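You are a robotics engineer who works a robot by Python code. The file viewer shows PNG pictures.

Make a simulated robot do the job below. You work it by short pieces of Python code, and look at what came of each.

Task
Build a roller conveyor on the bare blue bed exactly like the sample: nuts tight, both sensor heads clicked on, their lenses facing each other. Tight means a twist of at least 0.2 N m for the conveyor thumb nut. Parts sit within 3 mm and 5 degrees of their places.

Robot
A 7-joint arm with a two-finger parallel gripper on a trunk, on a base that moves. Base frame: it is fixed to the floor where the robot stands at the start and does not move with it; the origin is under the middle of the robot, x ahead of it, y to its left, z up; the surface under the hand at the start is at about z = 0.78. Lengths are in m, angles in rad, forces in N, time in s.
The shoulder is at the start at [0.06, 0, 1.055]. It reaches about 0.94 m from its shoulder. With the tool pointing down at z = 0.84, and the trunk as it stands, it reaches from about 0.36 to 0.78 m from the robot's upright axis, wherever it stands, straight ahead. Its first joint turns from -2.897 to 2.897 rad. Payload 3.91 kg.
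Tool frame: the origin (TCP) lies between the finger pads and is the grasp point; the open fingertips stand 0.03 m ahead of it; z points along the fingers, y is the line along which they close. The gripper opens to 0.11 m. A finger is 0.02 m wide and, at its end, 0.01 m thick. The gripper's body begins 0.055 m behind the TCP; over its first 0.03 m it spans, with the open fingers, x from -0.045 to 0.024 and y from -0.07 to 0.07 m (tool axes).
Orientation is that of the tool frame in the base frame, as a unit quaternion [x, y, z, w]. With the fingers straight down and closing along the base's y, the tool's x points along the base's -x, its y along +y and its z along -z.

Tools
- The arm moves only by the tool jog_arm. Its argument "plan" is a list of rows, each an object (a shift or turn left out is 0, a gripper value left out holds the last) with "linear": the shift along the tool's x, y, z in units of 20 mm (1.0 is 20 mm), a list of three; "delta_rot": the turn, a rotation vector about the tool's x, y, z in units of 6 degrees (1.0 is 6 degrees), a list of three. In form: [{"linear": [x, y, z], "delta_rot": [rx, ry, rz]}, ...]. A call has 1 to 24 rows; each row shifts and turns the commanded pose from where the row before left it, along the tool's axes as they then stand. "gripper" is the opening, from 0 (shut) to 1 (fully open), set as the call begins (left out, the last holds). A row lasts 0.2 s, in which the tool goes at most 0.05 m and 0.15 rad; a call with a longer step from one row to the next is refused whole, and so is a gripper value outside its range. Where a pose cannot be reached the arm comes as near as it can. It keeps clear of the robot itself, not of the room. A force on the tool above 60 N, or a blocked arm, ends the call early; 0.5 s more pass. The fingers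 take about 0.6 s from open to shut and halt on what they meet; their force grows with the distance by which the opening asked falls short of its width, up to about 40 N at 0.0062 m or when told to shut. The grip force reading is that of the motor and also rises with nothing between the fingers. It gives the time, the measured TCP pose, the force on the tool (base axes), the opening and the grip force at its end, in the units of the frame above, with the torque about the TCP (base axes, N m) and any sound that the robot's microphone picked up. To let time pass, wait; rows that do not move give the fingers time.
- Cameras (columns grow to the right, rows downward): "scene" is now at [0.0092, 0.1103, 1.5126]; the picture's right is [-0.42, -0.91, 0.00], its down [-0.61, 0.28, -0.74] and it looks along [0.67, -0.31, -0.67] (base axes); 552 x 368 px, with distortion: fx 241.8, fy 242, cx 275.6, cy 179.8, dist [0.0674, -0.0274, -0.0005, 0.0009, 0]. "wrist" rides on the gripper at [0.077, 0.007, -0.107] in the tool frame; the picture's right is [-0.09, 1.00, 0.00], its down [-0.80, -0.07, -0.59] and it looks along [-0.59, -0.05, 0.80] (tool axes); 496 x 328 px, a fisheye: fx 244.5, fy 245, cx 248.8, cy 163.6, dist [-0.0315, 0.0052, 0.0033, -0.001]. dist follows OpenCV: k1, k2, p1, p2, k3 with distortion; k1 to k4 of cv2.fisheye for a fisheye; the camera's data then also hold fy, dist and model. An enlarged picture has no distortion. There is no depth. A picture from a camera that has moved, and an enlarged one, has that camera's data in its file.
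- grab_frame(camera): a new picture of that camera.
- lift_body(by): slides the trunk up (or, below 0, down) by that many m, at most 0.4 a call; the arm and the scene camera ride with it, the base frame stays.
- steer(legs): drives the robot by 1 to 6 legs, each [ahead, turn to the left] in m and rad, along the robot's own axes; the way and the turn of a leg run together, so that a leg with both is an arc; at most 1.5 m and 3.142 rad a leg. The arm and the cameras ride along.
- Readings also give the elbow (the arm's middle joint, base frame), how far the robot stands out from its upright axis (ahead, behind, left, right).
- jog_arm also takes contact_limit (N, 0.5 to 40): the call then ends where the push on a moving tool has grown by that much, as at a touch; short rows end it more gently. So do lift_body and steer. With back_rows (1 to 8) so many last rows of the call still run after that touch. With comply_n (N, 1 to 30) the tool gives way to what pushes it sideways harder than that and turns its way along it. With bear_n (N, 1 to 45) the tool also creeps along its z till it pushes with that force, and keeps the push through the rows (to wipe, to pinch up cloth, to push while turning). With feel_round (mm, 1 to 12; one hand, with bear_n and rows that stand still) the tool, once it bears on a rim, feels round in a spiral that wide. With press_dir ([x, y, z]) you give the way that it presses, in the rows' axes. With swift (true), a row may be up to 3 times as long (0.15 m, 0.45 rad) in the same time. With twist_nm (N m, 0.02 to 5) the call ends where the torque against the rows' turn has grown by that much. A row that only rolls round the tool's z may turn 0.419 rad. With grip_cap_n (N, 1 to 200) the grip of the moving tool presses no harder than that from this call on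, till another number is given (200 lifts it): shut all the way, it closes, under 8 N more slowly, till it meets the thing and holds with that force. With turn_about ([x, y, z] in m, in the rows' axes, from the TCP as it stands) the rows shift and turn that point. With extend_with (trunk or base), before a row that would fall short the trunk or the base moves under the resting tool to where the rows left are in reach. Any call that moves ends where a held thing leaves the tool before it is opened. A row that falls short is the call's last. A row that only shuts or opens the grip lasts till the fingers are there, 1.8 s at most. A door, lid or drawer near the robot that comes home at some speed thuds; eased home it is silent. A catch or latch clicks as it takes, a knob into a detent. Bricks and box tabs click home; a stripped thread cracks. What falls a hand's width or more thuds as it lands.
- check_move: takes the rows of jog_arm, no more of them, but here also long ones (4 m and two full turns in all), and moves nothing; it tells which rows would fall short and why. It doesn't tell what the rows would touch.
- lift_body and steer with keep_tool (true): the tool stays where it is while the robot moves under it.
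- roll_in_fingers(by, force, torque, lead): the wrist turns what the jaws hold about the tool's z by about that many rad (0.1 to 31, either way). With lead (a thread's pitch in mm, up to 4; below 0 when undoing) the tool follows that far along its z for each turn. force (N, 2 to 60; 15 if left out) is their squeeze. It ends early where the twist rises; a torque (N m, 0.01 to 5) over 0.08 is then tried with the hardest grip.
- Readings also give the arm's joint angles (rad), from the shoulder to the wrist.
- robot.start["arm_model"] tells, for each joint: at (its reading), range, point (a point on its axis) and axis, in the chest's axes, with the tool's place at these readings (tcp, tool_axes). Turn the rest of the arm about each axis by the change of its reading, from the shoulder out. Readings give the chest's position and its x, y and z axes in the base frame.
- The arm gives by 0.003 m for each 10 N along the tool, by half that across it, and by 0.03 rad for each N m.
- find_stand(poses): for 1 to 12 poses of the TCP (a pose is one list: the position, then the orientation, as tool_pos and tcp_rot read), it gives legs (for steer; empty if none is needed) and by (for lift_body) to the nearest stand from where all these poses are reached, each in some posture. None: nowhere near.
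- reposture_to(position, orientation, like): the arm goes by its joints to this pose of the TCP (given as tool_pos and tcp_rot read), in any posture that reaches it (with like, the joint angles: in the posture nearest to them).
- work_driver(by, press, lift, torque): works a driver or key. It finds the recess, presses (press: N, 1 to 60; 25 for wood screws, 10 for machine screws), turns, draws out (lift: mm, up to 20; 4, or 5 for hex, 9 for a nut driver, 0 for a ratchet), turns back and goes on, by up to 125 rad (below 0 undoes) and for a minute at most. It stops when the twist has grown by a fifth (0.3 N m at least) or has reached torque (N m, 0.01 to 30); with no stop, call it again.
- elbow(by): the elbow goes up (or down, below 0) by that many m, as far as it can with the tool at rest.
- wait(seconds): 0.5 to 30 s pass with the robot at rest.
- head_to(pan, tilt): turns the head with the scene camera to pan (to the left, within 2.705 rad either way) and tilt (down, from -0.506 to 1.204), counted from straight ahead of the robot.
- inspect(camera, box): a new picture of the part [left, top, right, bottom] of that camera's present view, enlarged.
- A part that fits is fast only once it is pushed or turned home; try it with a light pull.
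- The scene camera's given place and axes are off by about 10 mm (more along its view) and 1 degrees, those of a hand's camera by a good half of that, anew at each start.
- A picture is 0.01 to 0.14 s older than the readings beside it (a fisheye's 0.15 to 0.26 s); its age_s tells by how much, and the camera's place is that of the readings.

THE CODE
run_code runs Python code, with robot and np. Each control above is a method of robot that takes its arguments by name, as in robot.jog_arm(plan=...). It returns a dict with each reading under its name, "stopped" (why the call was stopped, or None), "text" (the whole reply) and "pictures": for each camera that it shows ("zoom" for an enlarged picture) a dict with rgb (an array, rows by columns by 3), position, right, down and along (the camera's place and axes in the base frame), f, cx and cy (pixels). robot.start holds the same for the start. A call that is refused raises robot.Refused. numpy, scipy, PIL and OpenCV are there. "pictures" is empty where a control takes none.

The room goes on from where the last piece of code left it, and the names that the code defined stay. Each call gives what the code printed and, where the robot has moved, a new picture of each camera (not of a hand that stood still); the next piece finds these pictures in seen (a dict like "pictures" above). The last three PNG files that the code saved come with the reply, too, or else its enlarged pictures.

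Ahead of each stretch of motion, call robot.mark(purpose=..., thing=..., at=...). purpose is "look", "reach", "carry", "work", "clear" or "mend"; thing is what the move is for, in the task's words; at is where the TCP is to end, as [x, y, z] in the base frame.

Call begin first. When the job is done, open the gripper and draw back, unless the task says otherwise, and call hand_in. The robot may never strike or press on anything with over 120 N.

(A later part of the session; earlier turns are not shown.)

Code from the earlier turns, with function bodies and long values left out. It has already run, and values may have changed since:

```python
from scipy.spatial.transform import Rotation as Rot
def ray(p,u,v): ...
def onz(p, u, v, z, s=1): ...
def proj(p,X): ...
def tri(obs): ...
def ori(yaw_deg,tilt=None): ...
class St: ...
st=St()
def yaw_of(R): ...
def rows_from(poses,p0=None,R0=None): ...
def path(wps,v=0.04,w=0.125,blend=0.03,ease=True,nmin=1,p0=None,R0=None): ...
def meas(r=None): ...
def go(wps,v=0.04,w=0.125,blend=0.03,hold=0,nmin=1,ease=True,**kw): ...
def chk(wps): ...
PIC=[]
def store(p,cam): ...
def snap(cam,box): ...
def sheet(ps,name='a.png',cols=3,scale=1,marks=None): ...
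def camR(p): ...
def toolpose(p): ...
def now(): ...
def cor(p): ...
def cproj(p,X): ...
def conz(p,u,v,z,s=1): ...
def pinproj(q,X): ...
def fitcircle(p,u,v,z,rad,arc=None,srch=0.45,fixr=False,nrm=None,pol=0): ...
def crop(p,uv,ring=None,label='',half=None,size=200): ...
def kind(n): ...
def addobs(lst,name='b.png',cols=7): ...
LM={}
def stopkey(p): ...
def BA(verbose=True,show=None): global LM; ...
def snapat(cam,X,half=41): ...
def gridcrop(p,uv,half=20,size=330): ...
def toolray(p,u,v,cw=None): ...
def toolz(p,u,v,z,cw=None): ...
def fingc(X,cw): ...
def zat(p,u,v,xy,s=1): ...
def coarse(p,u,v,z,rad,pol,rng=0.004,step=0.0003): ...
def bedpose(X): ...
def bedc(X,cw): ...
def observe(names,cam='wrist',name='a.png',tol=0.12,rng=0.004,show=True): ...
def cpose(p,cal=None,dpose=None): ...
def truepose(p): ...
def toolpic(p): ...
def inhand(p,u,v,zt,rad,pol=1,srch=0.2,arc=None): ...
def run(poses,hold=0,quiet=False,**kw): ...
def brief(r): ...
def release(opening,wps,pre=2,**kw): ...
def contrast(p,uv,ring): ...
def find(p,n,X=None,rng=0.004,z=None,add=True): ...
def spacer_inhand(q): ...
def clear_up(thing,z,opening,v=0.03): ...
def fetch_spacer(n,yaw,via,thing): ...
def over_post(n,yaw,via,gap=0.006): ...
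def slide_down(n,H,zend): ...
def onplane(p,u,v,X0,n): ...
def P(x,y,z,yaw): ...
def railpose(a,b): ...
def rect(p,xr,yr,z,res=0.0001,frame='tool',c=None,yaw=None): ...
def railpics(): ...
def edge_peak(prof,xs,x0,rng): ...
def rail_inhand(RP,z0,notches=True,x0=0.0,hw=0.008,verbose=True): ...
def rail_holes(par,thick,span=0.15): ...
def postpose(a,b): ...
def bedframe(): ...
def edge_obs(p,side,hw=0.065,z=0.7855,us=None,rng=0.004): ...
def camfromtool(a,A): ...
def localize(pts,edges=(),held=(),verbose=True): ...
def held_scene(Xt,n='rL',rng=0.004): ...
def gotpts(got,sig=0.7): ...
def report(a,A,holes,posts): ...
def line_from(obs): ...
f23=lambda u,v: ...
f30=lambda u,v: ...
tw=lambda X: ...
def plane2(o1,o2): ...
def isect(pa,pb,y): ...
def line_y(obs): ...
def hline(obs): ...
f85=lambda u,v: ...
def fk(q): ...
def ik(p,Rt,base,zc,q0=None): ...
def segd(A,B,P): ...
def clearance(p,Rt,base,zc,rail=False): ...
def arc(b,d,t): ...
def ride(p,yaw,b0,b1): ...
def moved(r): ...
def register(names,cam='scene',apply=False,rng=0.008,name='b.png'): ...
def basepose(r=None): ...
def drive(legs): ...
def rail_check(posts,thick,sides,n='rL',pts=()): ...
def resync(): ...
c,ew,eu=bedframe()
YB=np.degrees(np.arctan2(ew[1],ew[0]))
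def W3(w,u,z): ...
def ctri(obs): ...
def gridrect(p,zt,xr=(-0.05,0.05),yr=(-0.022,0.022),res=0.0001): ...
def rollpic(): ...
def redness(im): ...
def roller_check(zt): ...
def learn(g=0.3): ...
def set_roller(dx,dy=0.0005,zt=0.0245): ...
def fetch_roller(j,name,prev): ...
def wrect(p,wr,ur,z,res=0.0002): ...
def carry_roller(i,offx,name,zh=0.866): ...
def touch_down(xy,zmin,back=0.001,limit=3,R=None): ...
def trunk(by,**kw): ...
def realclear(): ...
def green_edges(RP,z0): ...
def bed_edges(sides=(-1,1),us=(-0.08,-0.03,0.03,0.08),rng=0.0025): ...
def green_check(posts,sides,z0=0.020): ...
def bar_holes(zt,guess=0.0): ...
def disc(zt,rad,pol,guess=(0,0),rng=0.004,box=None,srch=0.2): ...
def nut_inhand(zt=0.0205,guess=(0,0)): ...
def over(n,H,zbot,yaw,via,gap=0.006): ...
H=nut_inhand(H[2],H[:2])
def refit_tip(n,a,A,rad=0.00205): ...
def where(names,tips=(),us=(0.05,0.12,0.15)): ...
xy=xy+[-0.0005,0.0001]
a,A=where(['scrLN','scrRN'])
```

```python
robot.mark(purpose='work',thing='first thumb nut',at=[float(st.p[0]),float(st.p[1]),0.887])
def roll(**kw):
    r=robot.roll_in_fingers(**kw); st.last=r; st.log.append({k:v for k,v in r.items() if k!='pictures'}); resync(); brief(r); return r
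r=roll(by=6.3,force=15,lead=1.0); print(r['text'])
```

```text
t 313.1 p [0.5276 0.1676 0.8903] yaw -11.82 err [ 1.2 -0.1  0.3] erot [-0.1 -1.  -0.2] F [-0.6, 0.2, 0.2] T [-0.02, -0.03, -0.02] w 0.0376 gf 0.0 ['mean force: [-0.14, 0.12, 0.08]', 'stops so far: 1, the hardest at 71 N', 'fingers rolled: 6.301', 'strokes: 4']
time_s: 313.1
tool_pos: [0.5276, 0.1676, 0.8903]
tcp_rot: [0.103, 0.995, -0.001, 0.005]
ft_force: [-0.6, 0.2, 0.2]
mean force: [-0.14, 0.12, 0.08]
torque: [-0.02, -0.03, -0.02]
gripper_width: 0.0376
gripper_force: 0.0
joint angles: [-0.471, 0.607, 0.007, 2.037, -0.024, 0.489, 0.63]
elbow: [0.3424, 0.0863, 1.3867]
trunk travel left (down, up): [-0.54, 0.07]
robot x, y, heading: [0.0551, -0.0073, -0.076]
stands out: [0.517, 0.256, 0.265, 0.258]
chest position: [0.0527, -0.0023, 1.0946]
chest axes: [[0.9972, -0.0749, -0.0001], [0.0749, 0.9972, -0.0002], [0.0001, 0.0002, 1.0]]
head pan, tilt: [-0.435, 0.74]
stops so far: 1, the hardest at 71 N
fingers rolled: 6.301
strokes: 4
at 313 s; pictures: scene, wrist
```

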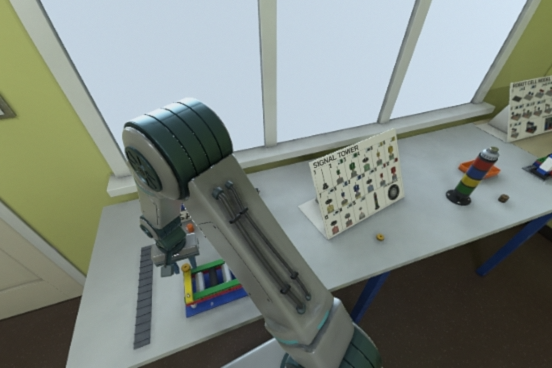

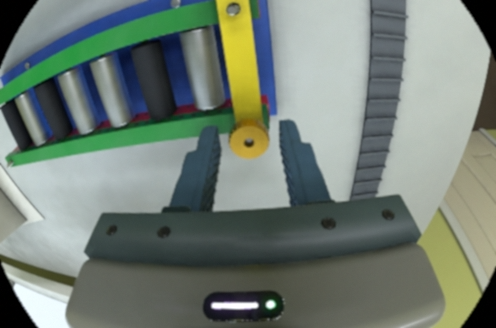

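```python
a,A=where(['scrLN','scrRN'])
H2=nut_inhand(0.0205,(0,0)); top=a+A.apply(H2); print('nut top',top,(top-LM['LF'])*1000)
s1=snap('scene',[160,240,252,301]); sheet([PIC[376],PIC[-2],s1],'b.png')
```

```text
[(377, 'scrLN'), (378, 'scrRN')]
true-read [ 0.1 -0.5 -0.2 -0.3 -0.4  0.1] sd [0.24 0.28 0.65 1.79 1.9  0.83] cost 1.0 n 2 15 0 true-cmd [ 0.1 -0.5 -0.2] [-0.1  0.6  0.3]
nut in tool [-0.1285 -0.1501 21.1054] 0.0033437115161243343 0.011934778190128377
nut top [0.5268 0.1671 0.8687] [0.3971 0.0176 3.996 ]
at 313 s; pictures: c.png, a.png, b.png
```

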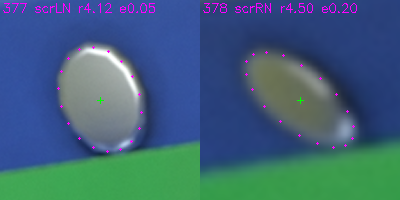

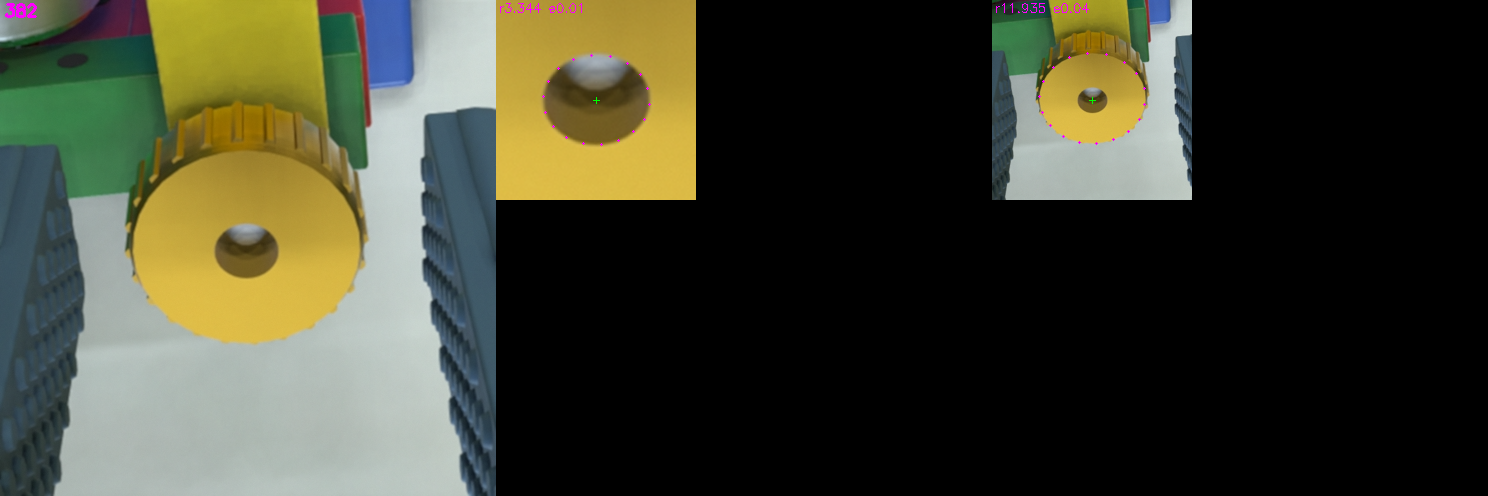

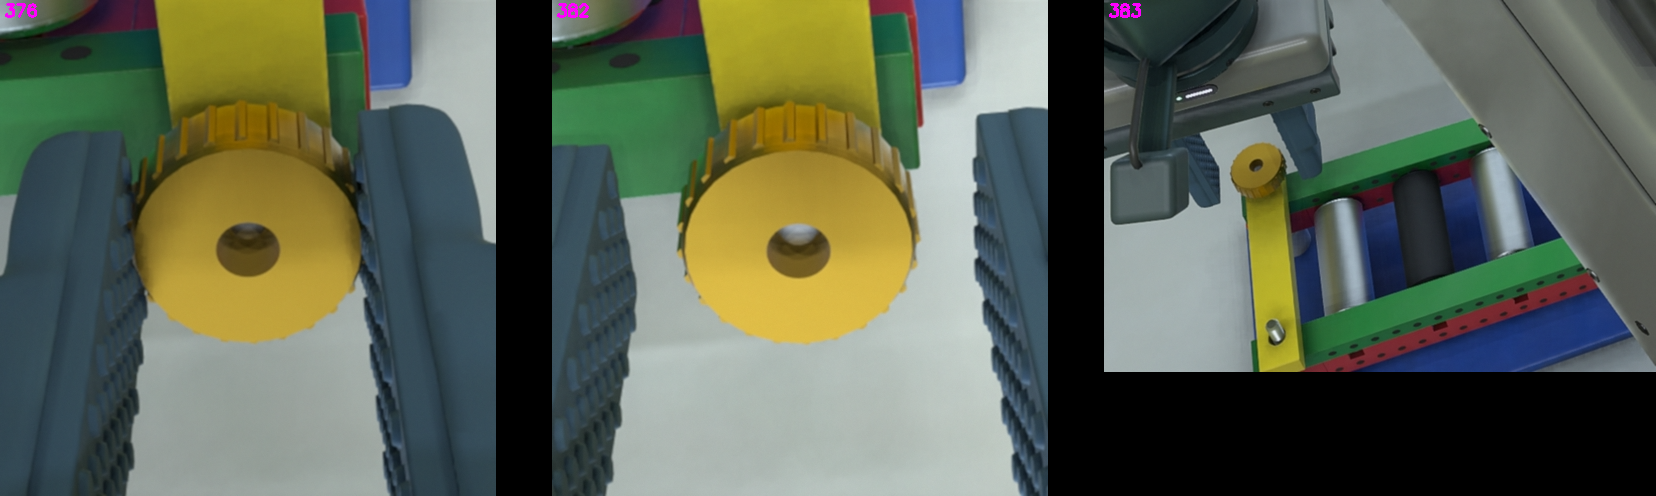

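```python
r=roll(by=28,force=15,lead=1.0,torque=0.32)
a,A=where(['scrLN','scrRN'])
H2=nut_inhand(0.021,(0,0)); top=a+A.apply(H2); print('nut top',top,(top-LM['LF'])*1000)
```

```text
t 372.6 p [0.5275 0.1679 0.8874] yaw 177.82 err [0.1 0.2 0.5] erot [ 0.6 -0.1 -0.5] F [1.1, -0.3, 0.3] T [-0.01, 0.01, -0.02] w 0.0381 gf 0.0 ['mean force: [-0.19, -0.32, -0.04]', 'stops so far: 1, the hardest at 71 N', 'fingers rolled: 18.675', 'strokes: 7']
[(384, 'scrLN')]
true-read [-2.7  0.2  1.5 -0.1  1.4 -0.4] sd [1.3  0.33 1.42 1.95 2.3  1.97] cost 4.9 n 1 0 0 true-cmd [-2.7  0.2  1.5] [-0.7  1.5  0.2]
nut in tool [-0.7171  0.3843 20.0525] 0.0033780699849992038 0.012102606457206493
nut top [0.524  0.1675 0.8684] [-2.4679  0.4552  3.6181]
at 373 s; pictures: scene, wrist, c.png, a.png
```

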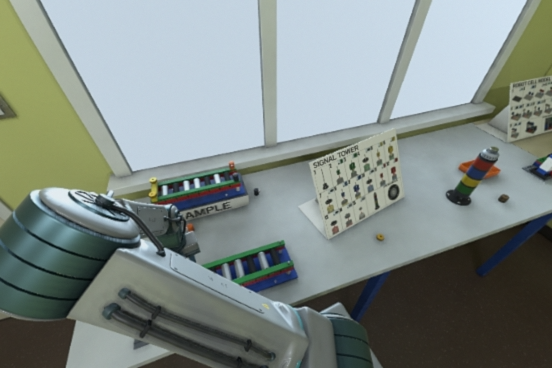

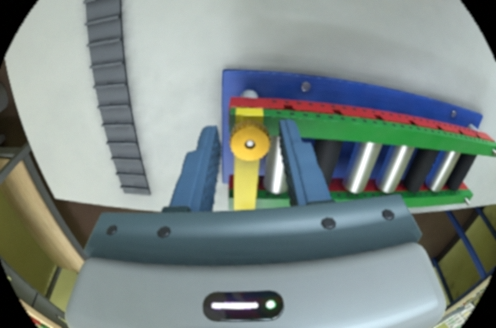

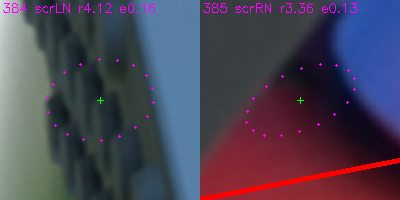

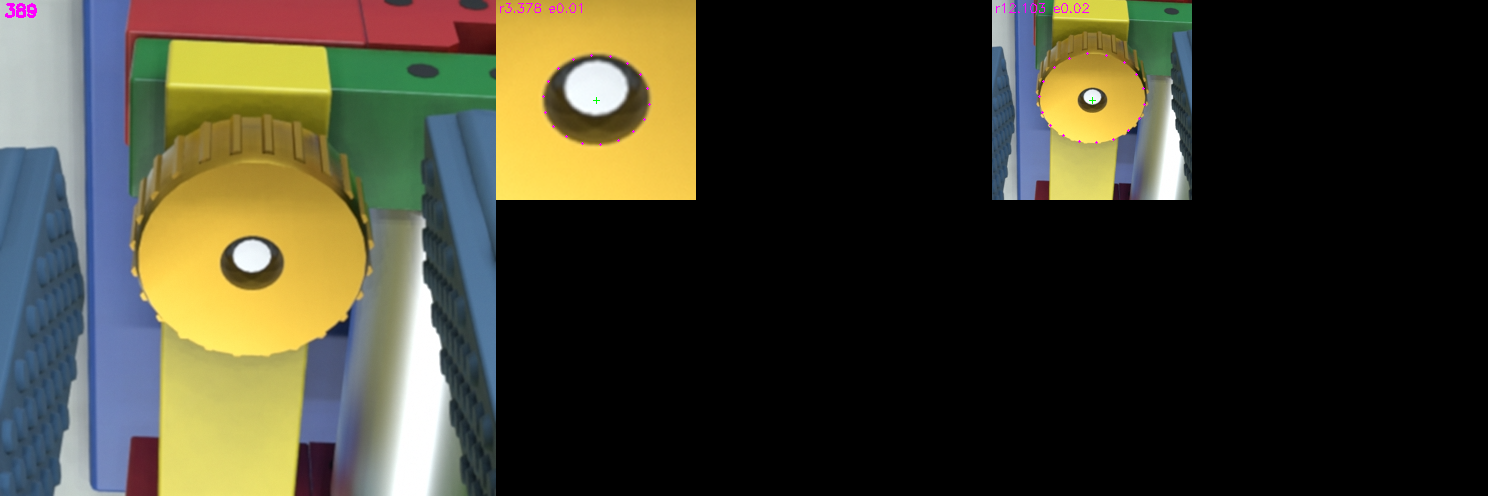

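```python
print(st.last['text']); print({k:v for k,v in st.last.items() if k not in('text','pictures')}.keys())
a,A=localize([],bed_edges(sides=(1,),us=(0.0,0.06,0.12,0.15))); print((a+A.apply(H2)-LM['LF'])*1000)
```

```text
time_s: 372.6
tool_pos: [0.5275, 0.1679, 0.8874]
tcp_rot: [1.0, -0.019, 0.0, 0.001]
ft_force: [1.1, -0.3, 0.3]
mean force: [-0.19, -0.32, -0.04]
torque: [-0.01, 0.01, -0.02]
gripper_width: 0.0381
gripper_force: 0.0
joint angles: [-1.072, 0.777, -0.757, 2.03, 0.857, 0.688, 2.855]
elbow: [0.289, 0.2167, 1.3445]
trunk travel left (down, up): [-0.54, 0.07]
robot x, y, heading: [0.0551, -0.0073, -0.076]
stands out: [0.563, 0.256, 0.314, 0.258]
chest position: [0.0527, -0.0023, 1.0946]
chest axes: [[0.9972, -0.0747, 0.0], [0.0747, 0.9972, -0.0002], [0.0001, 0.0002, 1.0]]
head pan, tilt: [-0.435, 0.74]
stops so far: 1, the hardest at 71 N
fingers rolled: 18.675
strokes: 7
dict_keys(['stopped', 'time_s', 'tool_pos', 'tcp_rot', 'ft_force', 'mean force', 'torque', 'gripper_width', 'gripper_force', 'joint angles', 'elbow', 'trunk travel left (down, up)', 'robot x, y, heading', 'stands out', 'chest position', 'chest axes', 'head pan, tilt', 'stops so far', 'fingers rolled', 'strokes'])
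true-read [-1.2  0.2  0.2 -0.1  0.5 -0.8] sd [0.33 0.8  0.81 1.95 2.03 0.95] cost 1.3 n 0 19 0 true-cmd [-1.2  0.2  0.2] [-0.7  0.7 -0.3]
[-0.9065  0.3884  2.3807]
at 373 s; pictures: 977_zoom.png, 979_zoom.png, 981_zoom.png
```

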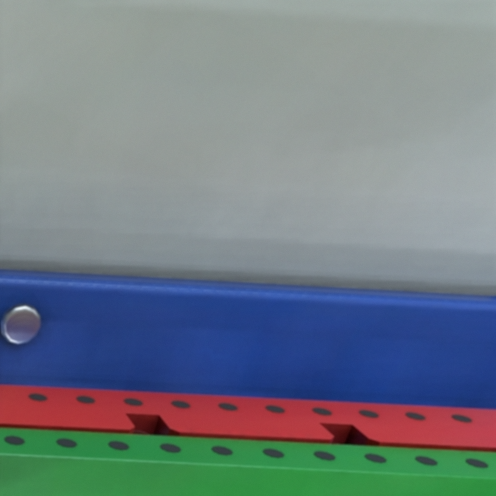

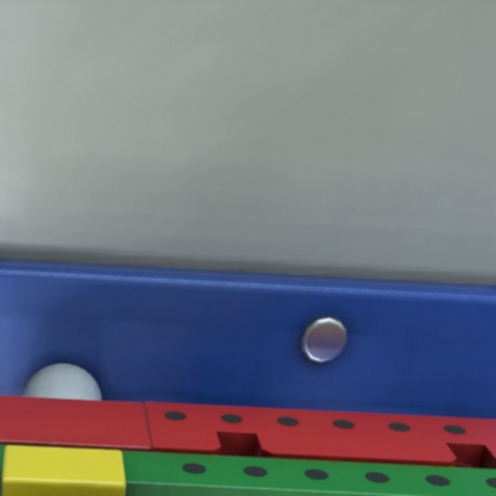

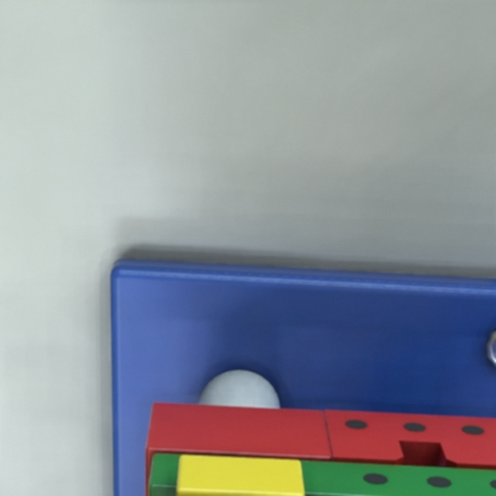

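```python
r=roll(by=12,force=15,lead=1.0,torque=0.32); print(r['text'])
H2=nut_inhand(0.0205,(0,0))
```

```text
t 421.6 p [0.5268 0.1667 0.8866] yaw -149.73 err [-0.2 -0.3 -0.4] erot [-0.9  1.1 -1.3] F [1.0, -0.5, 0.0] T [0.03, -0.01, -0.01] w 0.0379 gf 0.0 ['mean force: [0.16, 0.15, -0.16]', 'stops so far: 1, the hardest at 71 N', 'fingers rolled: 12.008', 'strokes: 5']
time_s: 421.6
tool_pos: [0.5268, 0.1667, 0.8866]
tcp_rot: [0.965, 0.261, -0.001, 0.005]
ft_force: [1.0, -0.5, 0.0]
mean force: [0.16, 0.15, -0.16]
torque: [0.03, -0.01, -0.01]
gripper_width: 0.0379
gripper_force: 0.0
joint angles: [-0.993, 0.726, -0.644, 2.032, 0.731, 0.628, 2.388]
elbow: [0.2981, 0.1949, 1.3609]
trunk travel left (down, up): [-0.54, 0.07]
robot x, y, heading: [0.0551, -0.0073, -0.076]
stands out: [0.554, 0.256, 0.292, 0.258]
chest position: [0.0527, -0.0023, 1.0946]
chest axes: [[0.9972, -0.0751, -0.0001], [0.0751, 0.9972, -0.0002], [0.0001, 0.0002, 1.0]]
head pan, tilt: [-0.435, 0.74]
stops so far: 1, the hardest at 71 N
fingers rolled: 12.008
strokes: 5
nut in tool [-2.2652 -0.4829 24.8498] 0.0031553896177198247 0.011953057500915494
at 422 s; pictures: scene, wrist, a.png
```

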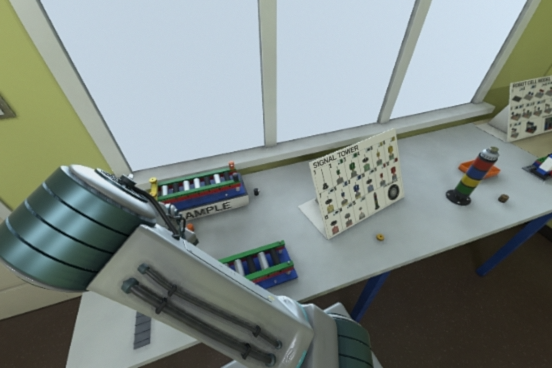

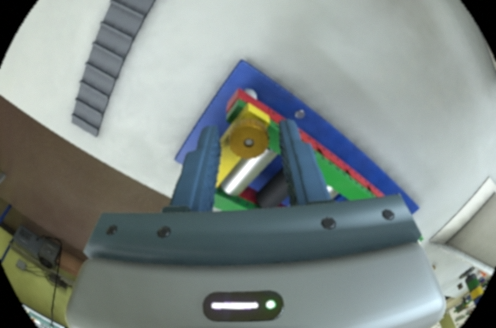

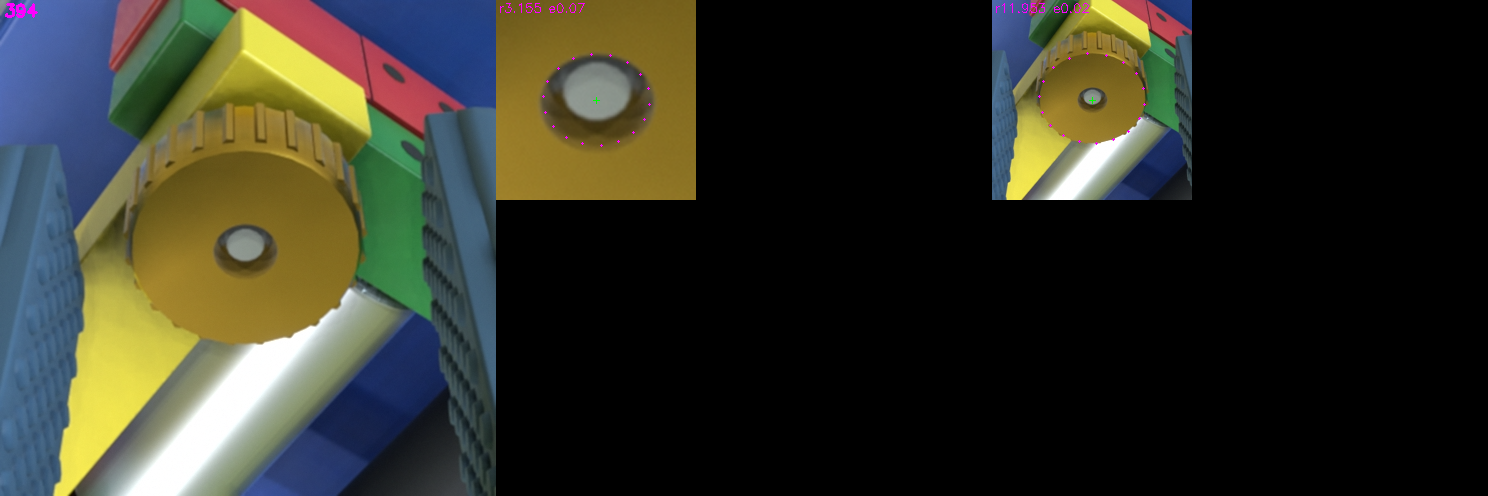

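```python
def mark_angle(p):
    return p
before=PIC[394]
r=go([(st.p,None)],hold=3,gripper=0.0,grip_cap_n=200)
def twist(ang,n,nm,**kw):
    ps=[(st.p.copy(),st.R*Rot.from_rotvec([0,0,ang*(i+1)/n])) for i in range(n)]
    r=robot.jog_arm(plan=rows_from(ps),twist_nm=nm,**kw); st.last=r; st.log.append({k:v for k,v in r.items() if k!='pictures'})
    if r['stopped']: resync()
    else: st.R=ps[-1][1]
    brief(r); return r
r=twist(0.45,15,0.30); print(r['joint angles'])
q=snap('wrist',[207,100,289,182]); sheet([before,q],scale=1.3)
```

```text
t 422.9 p [0.5263 0.1666 0.8865] yaw -149.62 err [-0.7 -0.4 -0.5] erot [-0.9  1.1  0.6] F [0.3, 2.6, -0.3] T [-0.01, -0.06, -0.04] w 0.0232 gf 39.9 ['mean force: [-0.14, 1.02, -0.04]', 'stops so far: 1, the hardest at 71 N']
t 424.2 p [0.5264 0.1666 0.8865] yaw -153.29 err [-0.5 -0.9  0. ] erot [-1.1  1.5  0.4] F [-1.3, 1.1, 1.0] T [0.07, -0.04, 0.01] w 0.0232 gf 40.1 ['stops so far: 1, the hardest at 71 N', 'stopped in row 3: the torque grew by the amount asked; the commanded pose is now the measured one']
[-1.002, 0.733, -0.658, 2.03, 0.745, 0.641, 2.44]
at 424 s; pictures: scene, wrist, a.png
```

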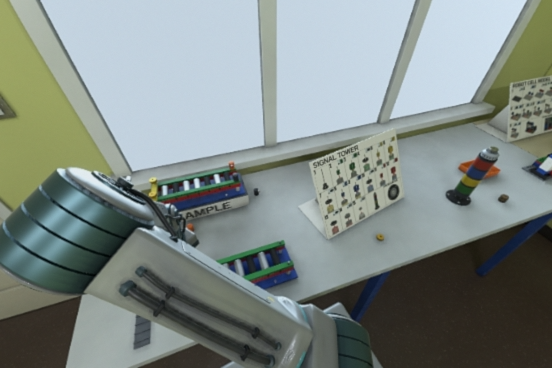

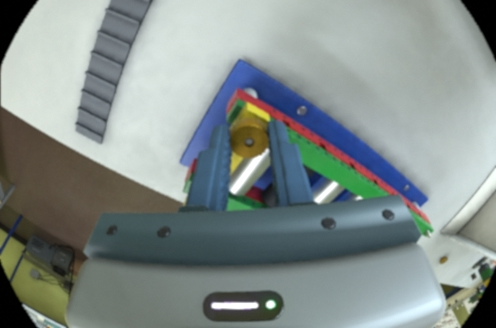

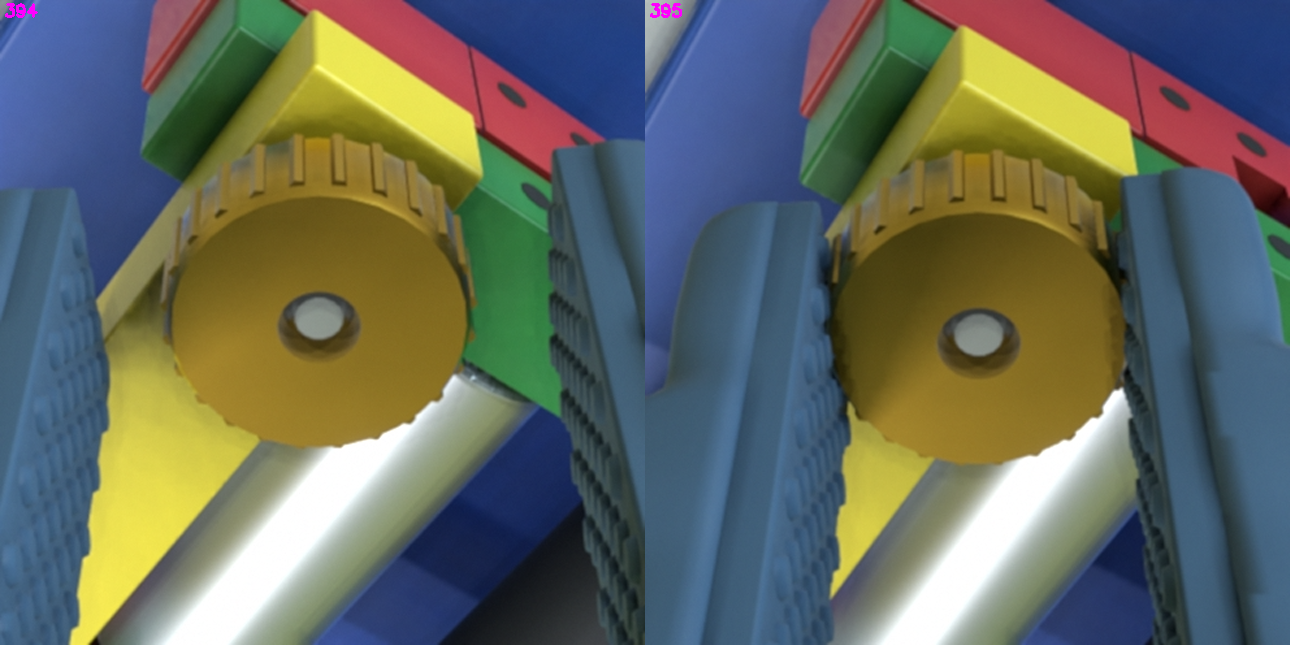

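```python
robot.mark(purpose='clear',thing='first thumb nut',at=[float(st.p[0]),float(st.p[1]),0.92])
release(0.38,[(np.r_[st.p[:2],0.92],None)],v=0.025,pre=3); learn(0.4)
X=LM['nutR']; robot.mark(purpose='reach',thing='second thumb nut',at=[float(X[0]),float(X[1]),0.812])
ps=path([([0.46,-0.08,0.93],ori(-105)),([0.37,-0.33,0.92],ori(-70)),([X[0],X[1],0.885],ori(-55)),([X[0],X[1],0.84],None)],v=0.04,blend=0.05)
ps+=path([([X[0],X[1],0.8135],None)],v=0.008,ease=False,p0=ps[-1][0],R0=ps[-1][1])
cl=min(min(v for k,v in clearance(p_,R_,basepose(),1.095).items() if k not in('e','q4')) for p_,R_ in ps[::3]); txt=robot.check_move(plan=rows_from(ps[:24]))['text']; print(len(ps),cl,txt); assert cl>0.03 and 'every row' in txt
r=run(ps[:-3],hold=2); learn(0.3); print(st.last['joint angles'])
b,B=now(); H=nut_inhand((b[2]+meas()[0][2])/2-0.7922)
sb=snap('scene',[170,232,300,319]); sheet([sb],'c.png',scale=2.5)
```

```text
t 425.9 p [0.5262 0.1657 0.9226] yaw -153.29 err [-0.7 -1.8  2.6] erot [-1.1  1.5  0.4] F [0.9, -0.1, -0.2] T [0.02, 0.01, 0.02] w 0.0413 gf 0.1 ['stops so far: 1, the hardest at 71 N']
24 0.051 every row is in reach
t 430.5 p [ 0.3428 -0.4762  0.8322] yaw -54.67 err [ 0.3  0.6 -1.2] erot [-0.1 -4.5  5.8] F [0.8, 0.5, 0.4] T [-0.02, 0.04, -0.01] w 0.0413 gf 0.0 ['mean force: [-0.16, 0.05, -0.05]', 'stops so far: 1, the hardest at 71 N']
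[0.881, 0.862, -0.211, 1.756, 0.314, 0.555, -0.412]
nut in tool [ 0.4211 -0.7124 38.6314] 0.00338029426134907 0.012108660080849725
at 431 s; pictures: scene, wrist, a.png, c.png
```

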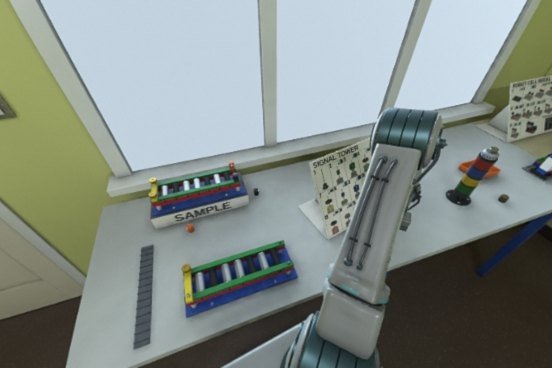

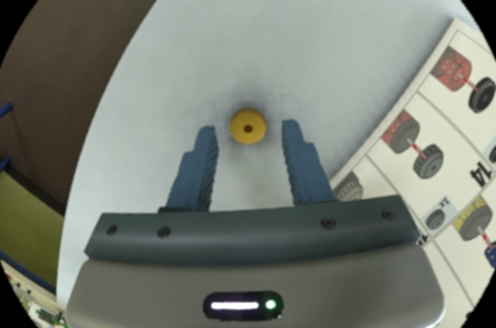

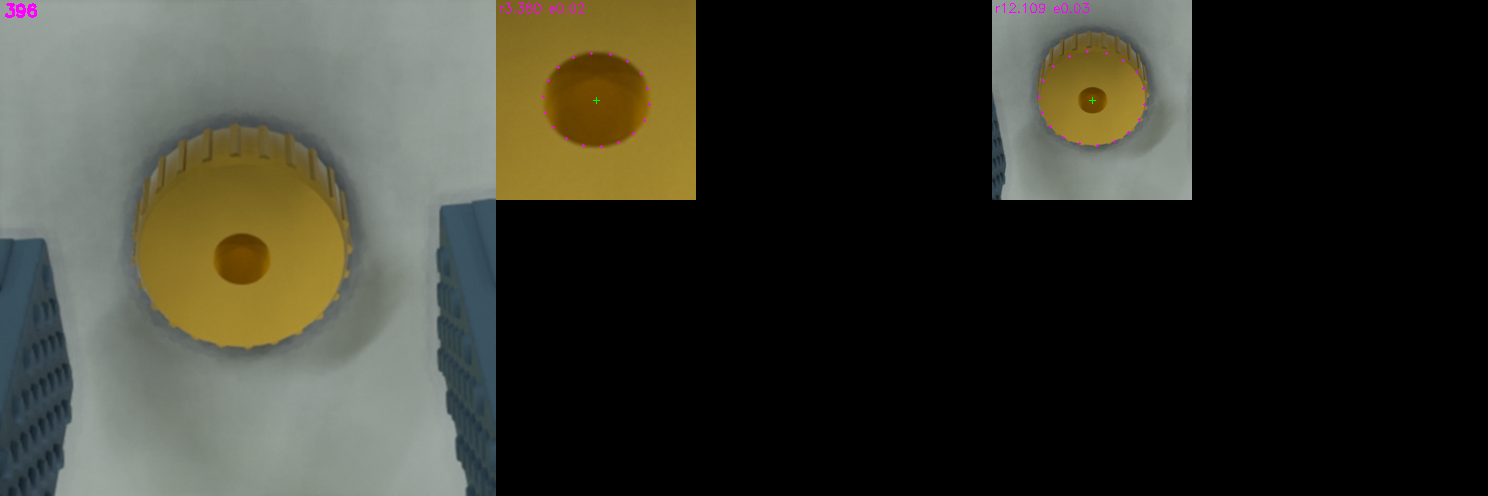

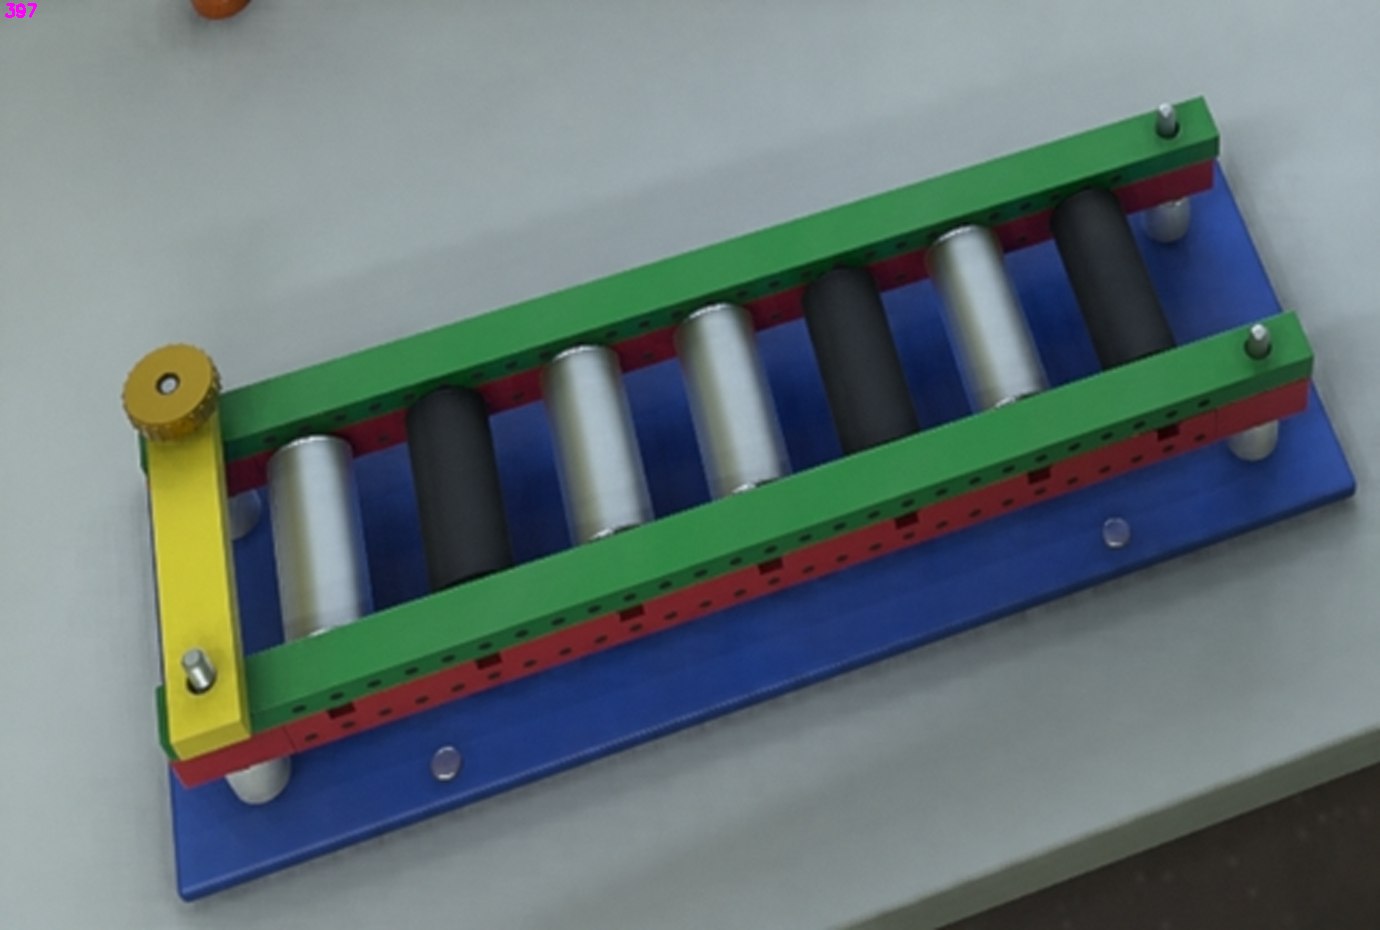

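```python
r=trunk(-0.0188)
r=go([(st.p,None)],hold=3,gripper=0.0,grip_cap_n=25); assert 0.021<r['gripper_width']<0.027
H=nut_inhand(0.020); assert H[2]<0.0225
robot.mark(purpose='carry',thing='second thumb nut onto the near threaded post',at=[float(LM['LN'][0]),float(LM['LN'][1]),0.892])
r=over('LN',H,H[2]+0.014,YB,[(np.r_[st.p[:2],0.87],None),([0.375,-0.30,0.915],ori(-42)),([0.42,-0.05,0.925],ori(-25))]); assert not r['stopped']
H=nut_inhand(H[2],H[:2])
a,A=where(['scrLN','scrRN']); D=report(a,A,[H+[0,0,0.014]],['LN'])
```

```text
t 431.5 p [ 0.3439 -0.4761  0.8133] yaw -54.67 err [ 1.2  0.4 -0.9] erot [ 0.1 -3.3  3.9] F [-0.3, -0.4, -0.6] T [0.01, -0.01, 0.0] w 0.0413 gf 0.0 ['stops so far: 1, the hardest at 71 N']
[0.0528, -0.0039, 1.0763] [ 0.3445 -0.4749  0.8125]
t 433.0 p [ 0.344  -0.4763  0.8131] yaw -54.67 err [ 1.3  0.2 -1.1] erot [ 0.1 -3.3  3.9] F [-0.4, -0.1, -0.4] T [0.0, -0.03, 0.01] w 0.0236 gf 23.4 ['mean force: [0.05, 0.08, 0.32]', 'stops so far: 1, the hardest at 71 N']
nut in tool [ 0.3662 -0.0282 19.9681] 0.0033561463083313114 0.012009042830459601
t 440.0 p [0.4481 0.1813 0.9042] yaw -10.44 err [-0.   0.  -0.4] erot [ 1.8 -2.2 -2.5] F [-0.4, 0.4, -0.3] T [0.01, 0.0, -0.02] w 0.0236 gf 23.3 ['mean force: [-0.12, -0.29, -0.33]', 'stops so far: 1, the hardest at 71 N']
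nut in tool [ 0.5024  0.0269 19.6808] 0.0033639716819320576 0.012029185326887312
[(400, 'scrLN'), (401, 'scrRN')]
true-read [-0.2 -0.  -0.1 -0.2  0.2  0.1] sd [0.26 0.24 0.58 1.69 1.91 0.71] cost 1.4 n 2 35 0 true-cmd [ 0.   0.3 -1.5] [ 2.8  0.1 -1.2]
LN post-hole: across 0.20 along -0.49 dz -4.8
at 440 s; pictures: scene, wrist, a.png, c.png
```

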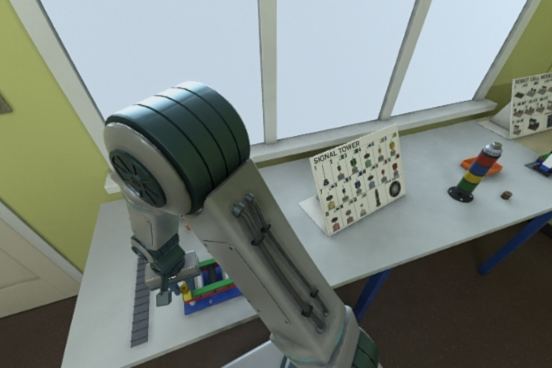

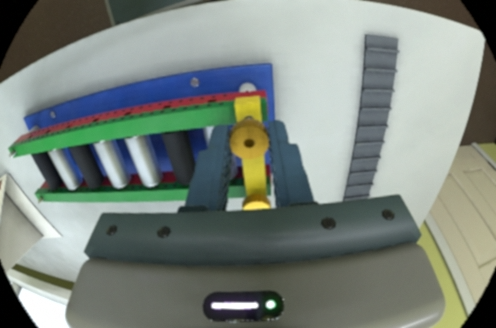

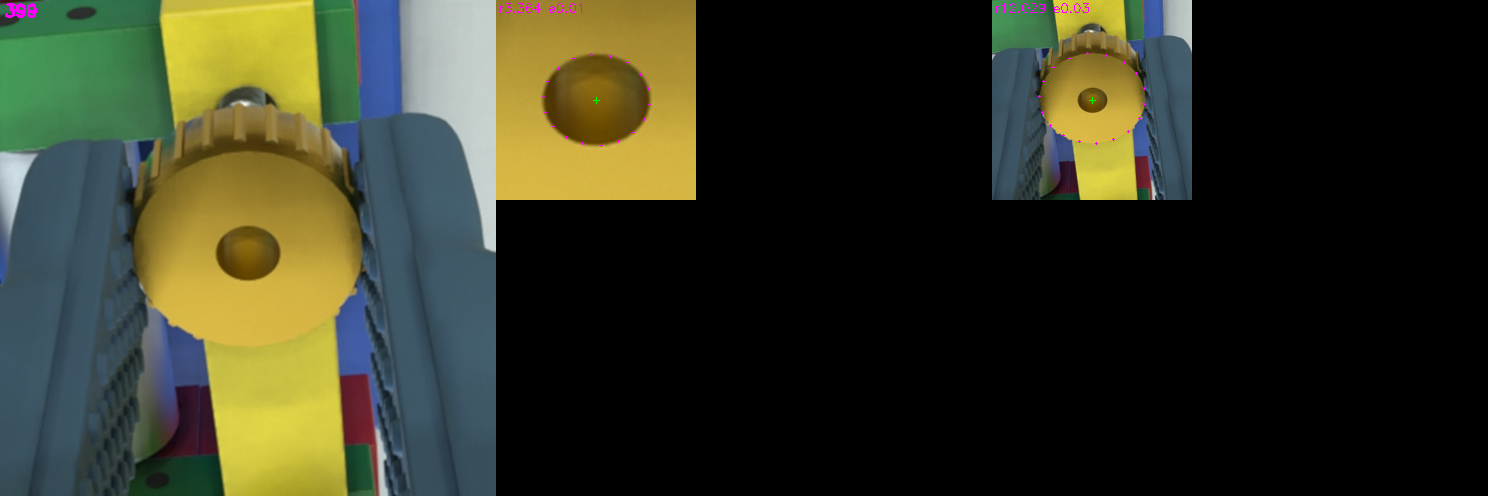

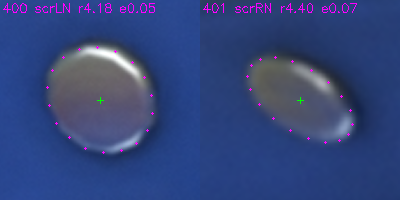

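```python
r=trunk(-0.016,contact_limit=4)
a,A=where(['scrLN','scrRN']); D=report(a,A,[H+[0,0,0.014]],['LN'])
H2=nut_inhand(H[2],H[:2])
```

```text
t 441.6 p [0.4496 0.1814 0.8924] yaw -10.44 err [ 0.2 -0.3  1.3] erot [ 0.2 -1.3 -0.7] F [0.2, 0.3, -0.1] T [-0.06, 0.03, 0.0] w 0.0236 gf 23.0 ['stops so far: 1, the hardest at 71 N', 'stopped: the force on the tool changed by as much as was asked; the commanded pose is now the measured one']
[0.0526, -0.004, 1.0629] [0.4491 0.1821 0.8898]
[(405, 'scrLN'), (406, 'scrRN')]
true-read [-1.  -0.6 -0.8  0.7  0.2 -1.2] sd [0.25 0.24 0.66 1.8  1.97 0.75] cost 9.3 n 2 35 0 true-cmd [-1.  -0.6 -0.8] [ 0.5  1.5 -0.6]
LN post-hole: across -0.10 along 0.02 dz 8.0
nut in tool [ 0.4872 -0.0023 19.9137] 0.003349289896588406 0.011983798699556195
at 442 s; pictures: scene, wrist, c.png, a.png
```

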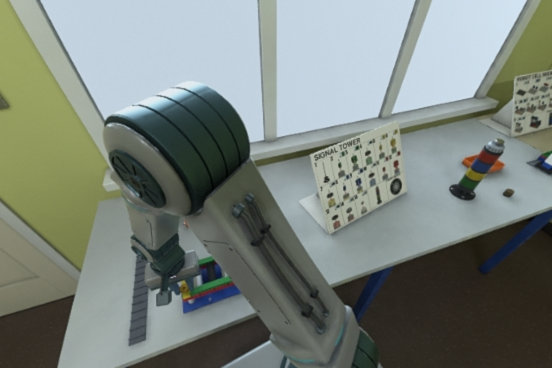

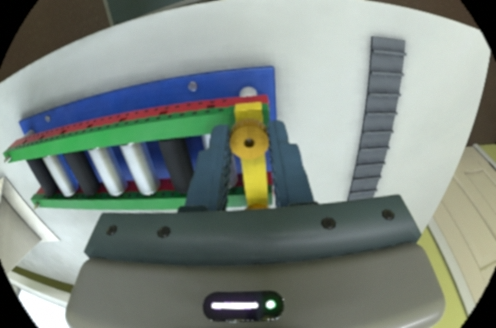

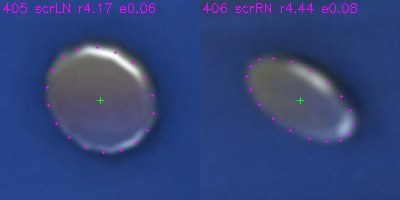

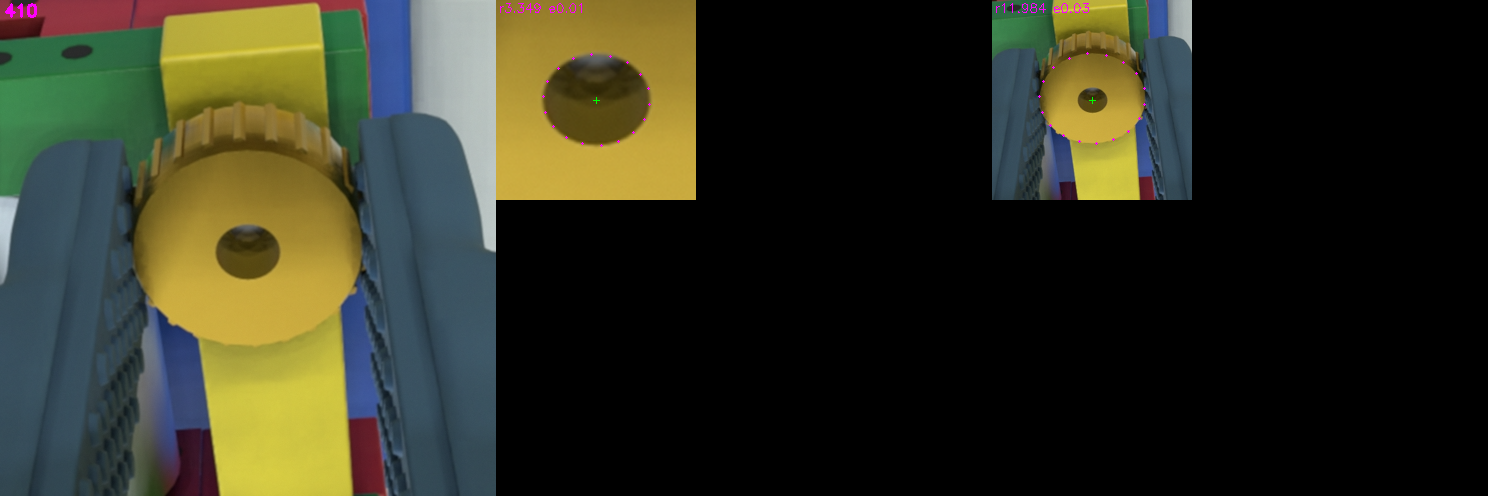

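```python
robot.mark(purpose='work',thing='second thumb nut',at=[float(st.p[0]),float(st.p[1]),0.886])
r=roll(by=17,force=20,lead=1.0,torque=0.32); print(r['joint angles'])
H2=nut_inhand(0.0205,(0,0))
```

```text
t 496.6 p [0.4486 0.1818 0.8874] yaw -85.70 err [-0.4  0.1 -0.4] erot [-1.8 -0.3 -0.3] F [-0.3, 0.9, 0.1] T [0.01, 0.0, 0.03] w 0.0376 gf 0.1 ['mean force: [0.01, 0.0, 0.16]', 'stops so far: 1, the hardest at 71 N', 'fingers rolled: 17.0', 'strokes: 7']
[-0.901, 0.473, -0.367, 2.234, 0.367, 0.501, 1.665]
nut in tool [-6.3844 -0.5643 30.3275] 0.0028890086394192925 0.012106069670329298
at 497 s; pictures: scene, wrist, a.png
```

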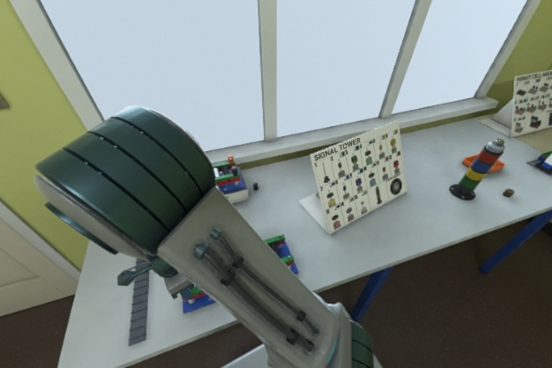

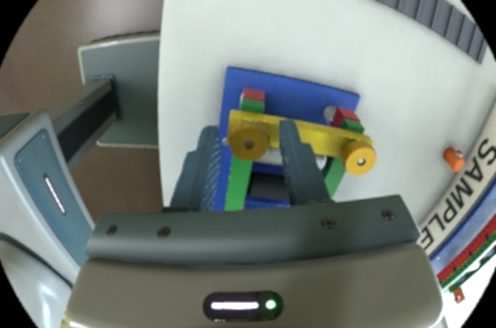

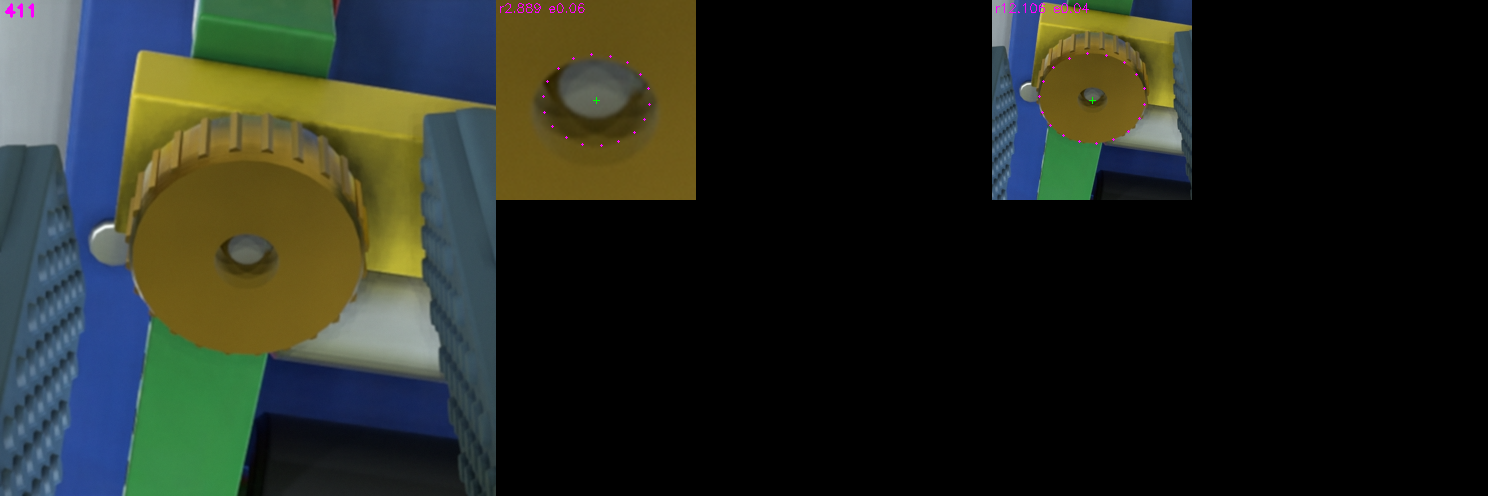

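```python
r=roll(by=12,force=20,lead=1.0,torque=0.32); print(r['text'])
q=snap('wrist',[207,100,289,182]); sheet([q],scale=1.3)
```

```text
t 539.0 p [0.4478 0.1816 0.8858] yaw -42.82 err [-0.1  0.   0.1] erot [-0.5 -0.1  0. ] F [-0.2, 0.1, 0.1] T [0.01, -0.03, -0.04] w 0.0376 gf 0.1 ['mean force: [-0.17, -0.04, -0.04]', 'stops so far: 1, the hardest at 71 N', 'fingers rolled: 8.535', 'strokes: 6', 'stopped: the twist at the wrist rose to the torque asked for']
time_s: 539.0
tool_pos: [0.4478, 0.1816, 0.8858]
tcp_rot: [0.365, 0.931, -0.002, -0.004]
ft_force: [-0.2, 0.1, 0.1]
mean force: [-0.17, -0.04, -0.04]
torque: [0.01, -0.03, -0.04]
gripper_width: 0.0376
gripper_force: 0.1
joint angles: [-0.771, 0.456, -0.211, 2.238, 0.211, 0.473, 1.065]
elbow: [0.2712, 0.1151, 1.3878]
trunk travel left (down, up): [-0.508, 0.102]
robot x, y, heading: [0.0551, -0.0073, -0.076]
stands out: [0.439, 0.256, 0.294, 0.258]
chest position: [0.0527, -0.0039, 1.0629]
chest axes: [[0.9972, -0.0749, 0.0], [0.0749, 0.9972, -0.0002], [0.0, 0.0002, 1.0]]
head pan, tilt: [-0.435, 0.74]
stops so far: 1, the hardest at 71 N
fingers rolled: 8.535
strokes: 6
stopped: the twist at the wrist rose to the torque asked for
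at 539 s; pictures: scene, wrist, a.png
```

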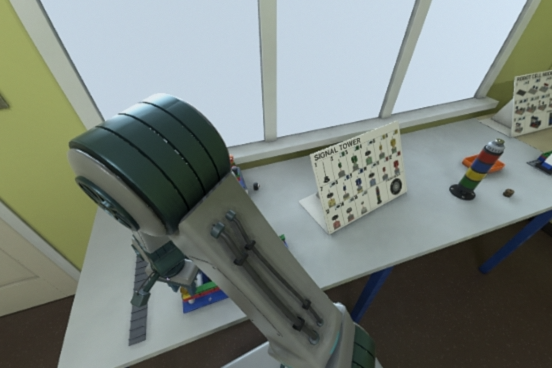

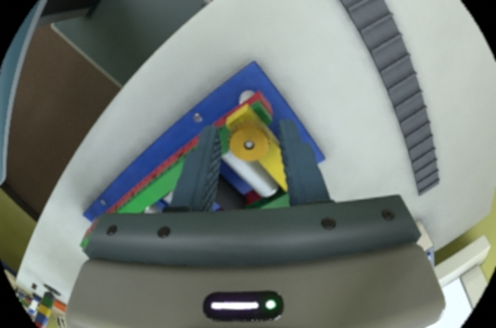

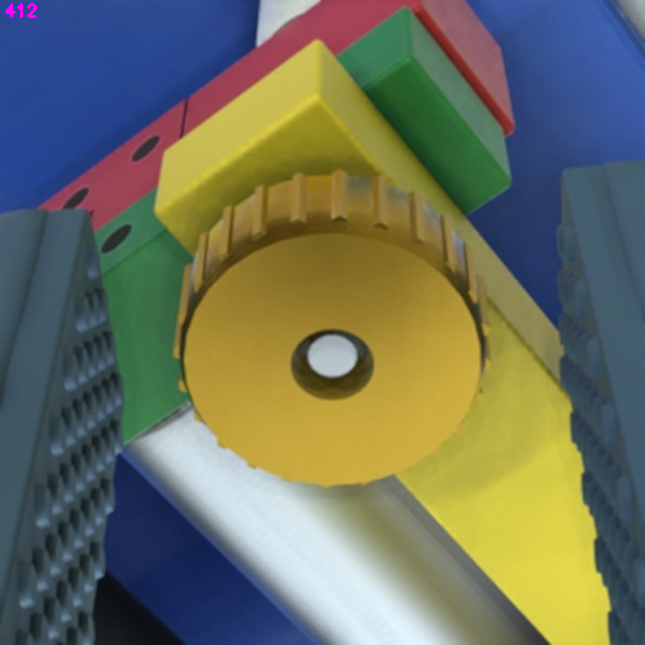

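```python
import inspect as _i
print(LM.keys())
print({k:np.round(v,4) for k,v in LM.items() if 'R' in k})
print(len(PIC))
print(st.p, yaw_of(st.R))
```

```text
dict_keys(['LF', 'LN', 'RF', 'RN', 'g1L', 'g1R', 'g2L', 'g2R', 'nutL', 'nutR', 'r2L', 'r2R', 'rL', 'rR', 'scrLF', 'scrLN', 'scrRF', 'scrRN', 'sp1', 'sp2', 'sp3', 'spL', 'y1', 'y2'])
{'RF': array([ 0.4728, -0.1281,  0.8508]), 'RN': array([ 0.394 , -0.1139,  0.8508]), 'g1R': array([ 0.2526, -0.7086,  0.7901]), 'g2R': array([ 0.7172, -0.5772,  0.79  ]), 'nutR': array([ 0.3425, -0.4768,  0.7921]), 'r2R': array([ 0.8077, -0.572 ,  0.7981]), 'rR': array([ 0.552 , -0.2395,  0.798 ]), 'scrRF': array([ 0.4966, -0.0816,  0.7878]), 'scrRN': array([ 0.3883, -0.062 ,  0.7879])}
413
[0.4479 0.1816 0.8857] -42.81722401432662
at 539 s; pictures: none, as the robot has not moved
```

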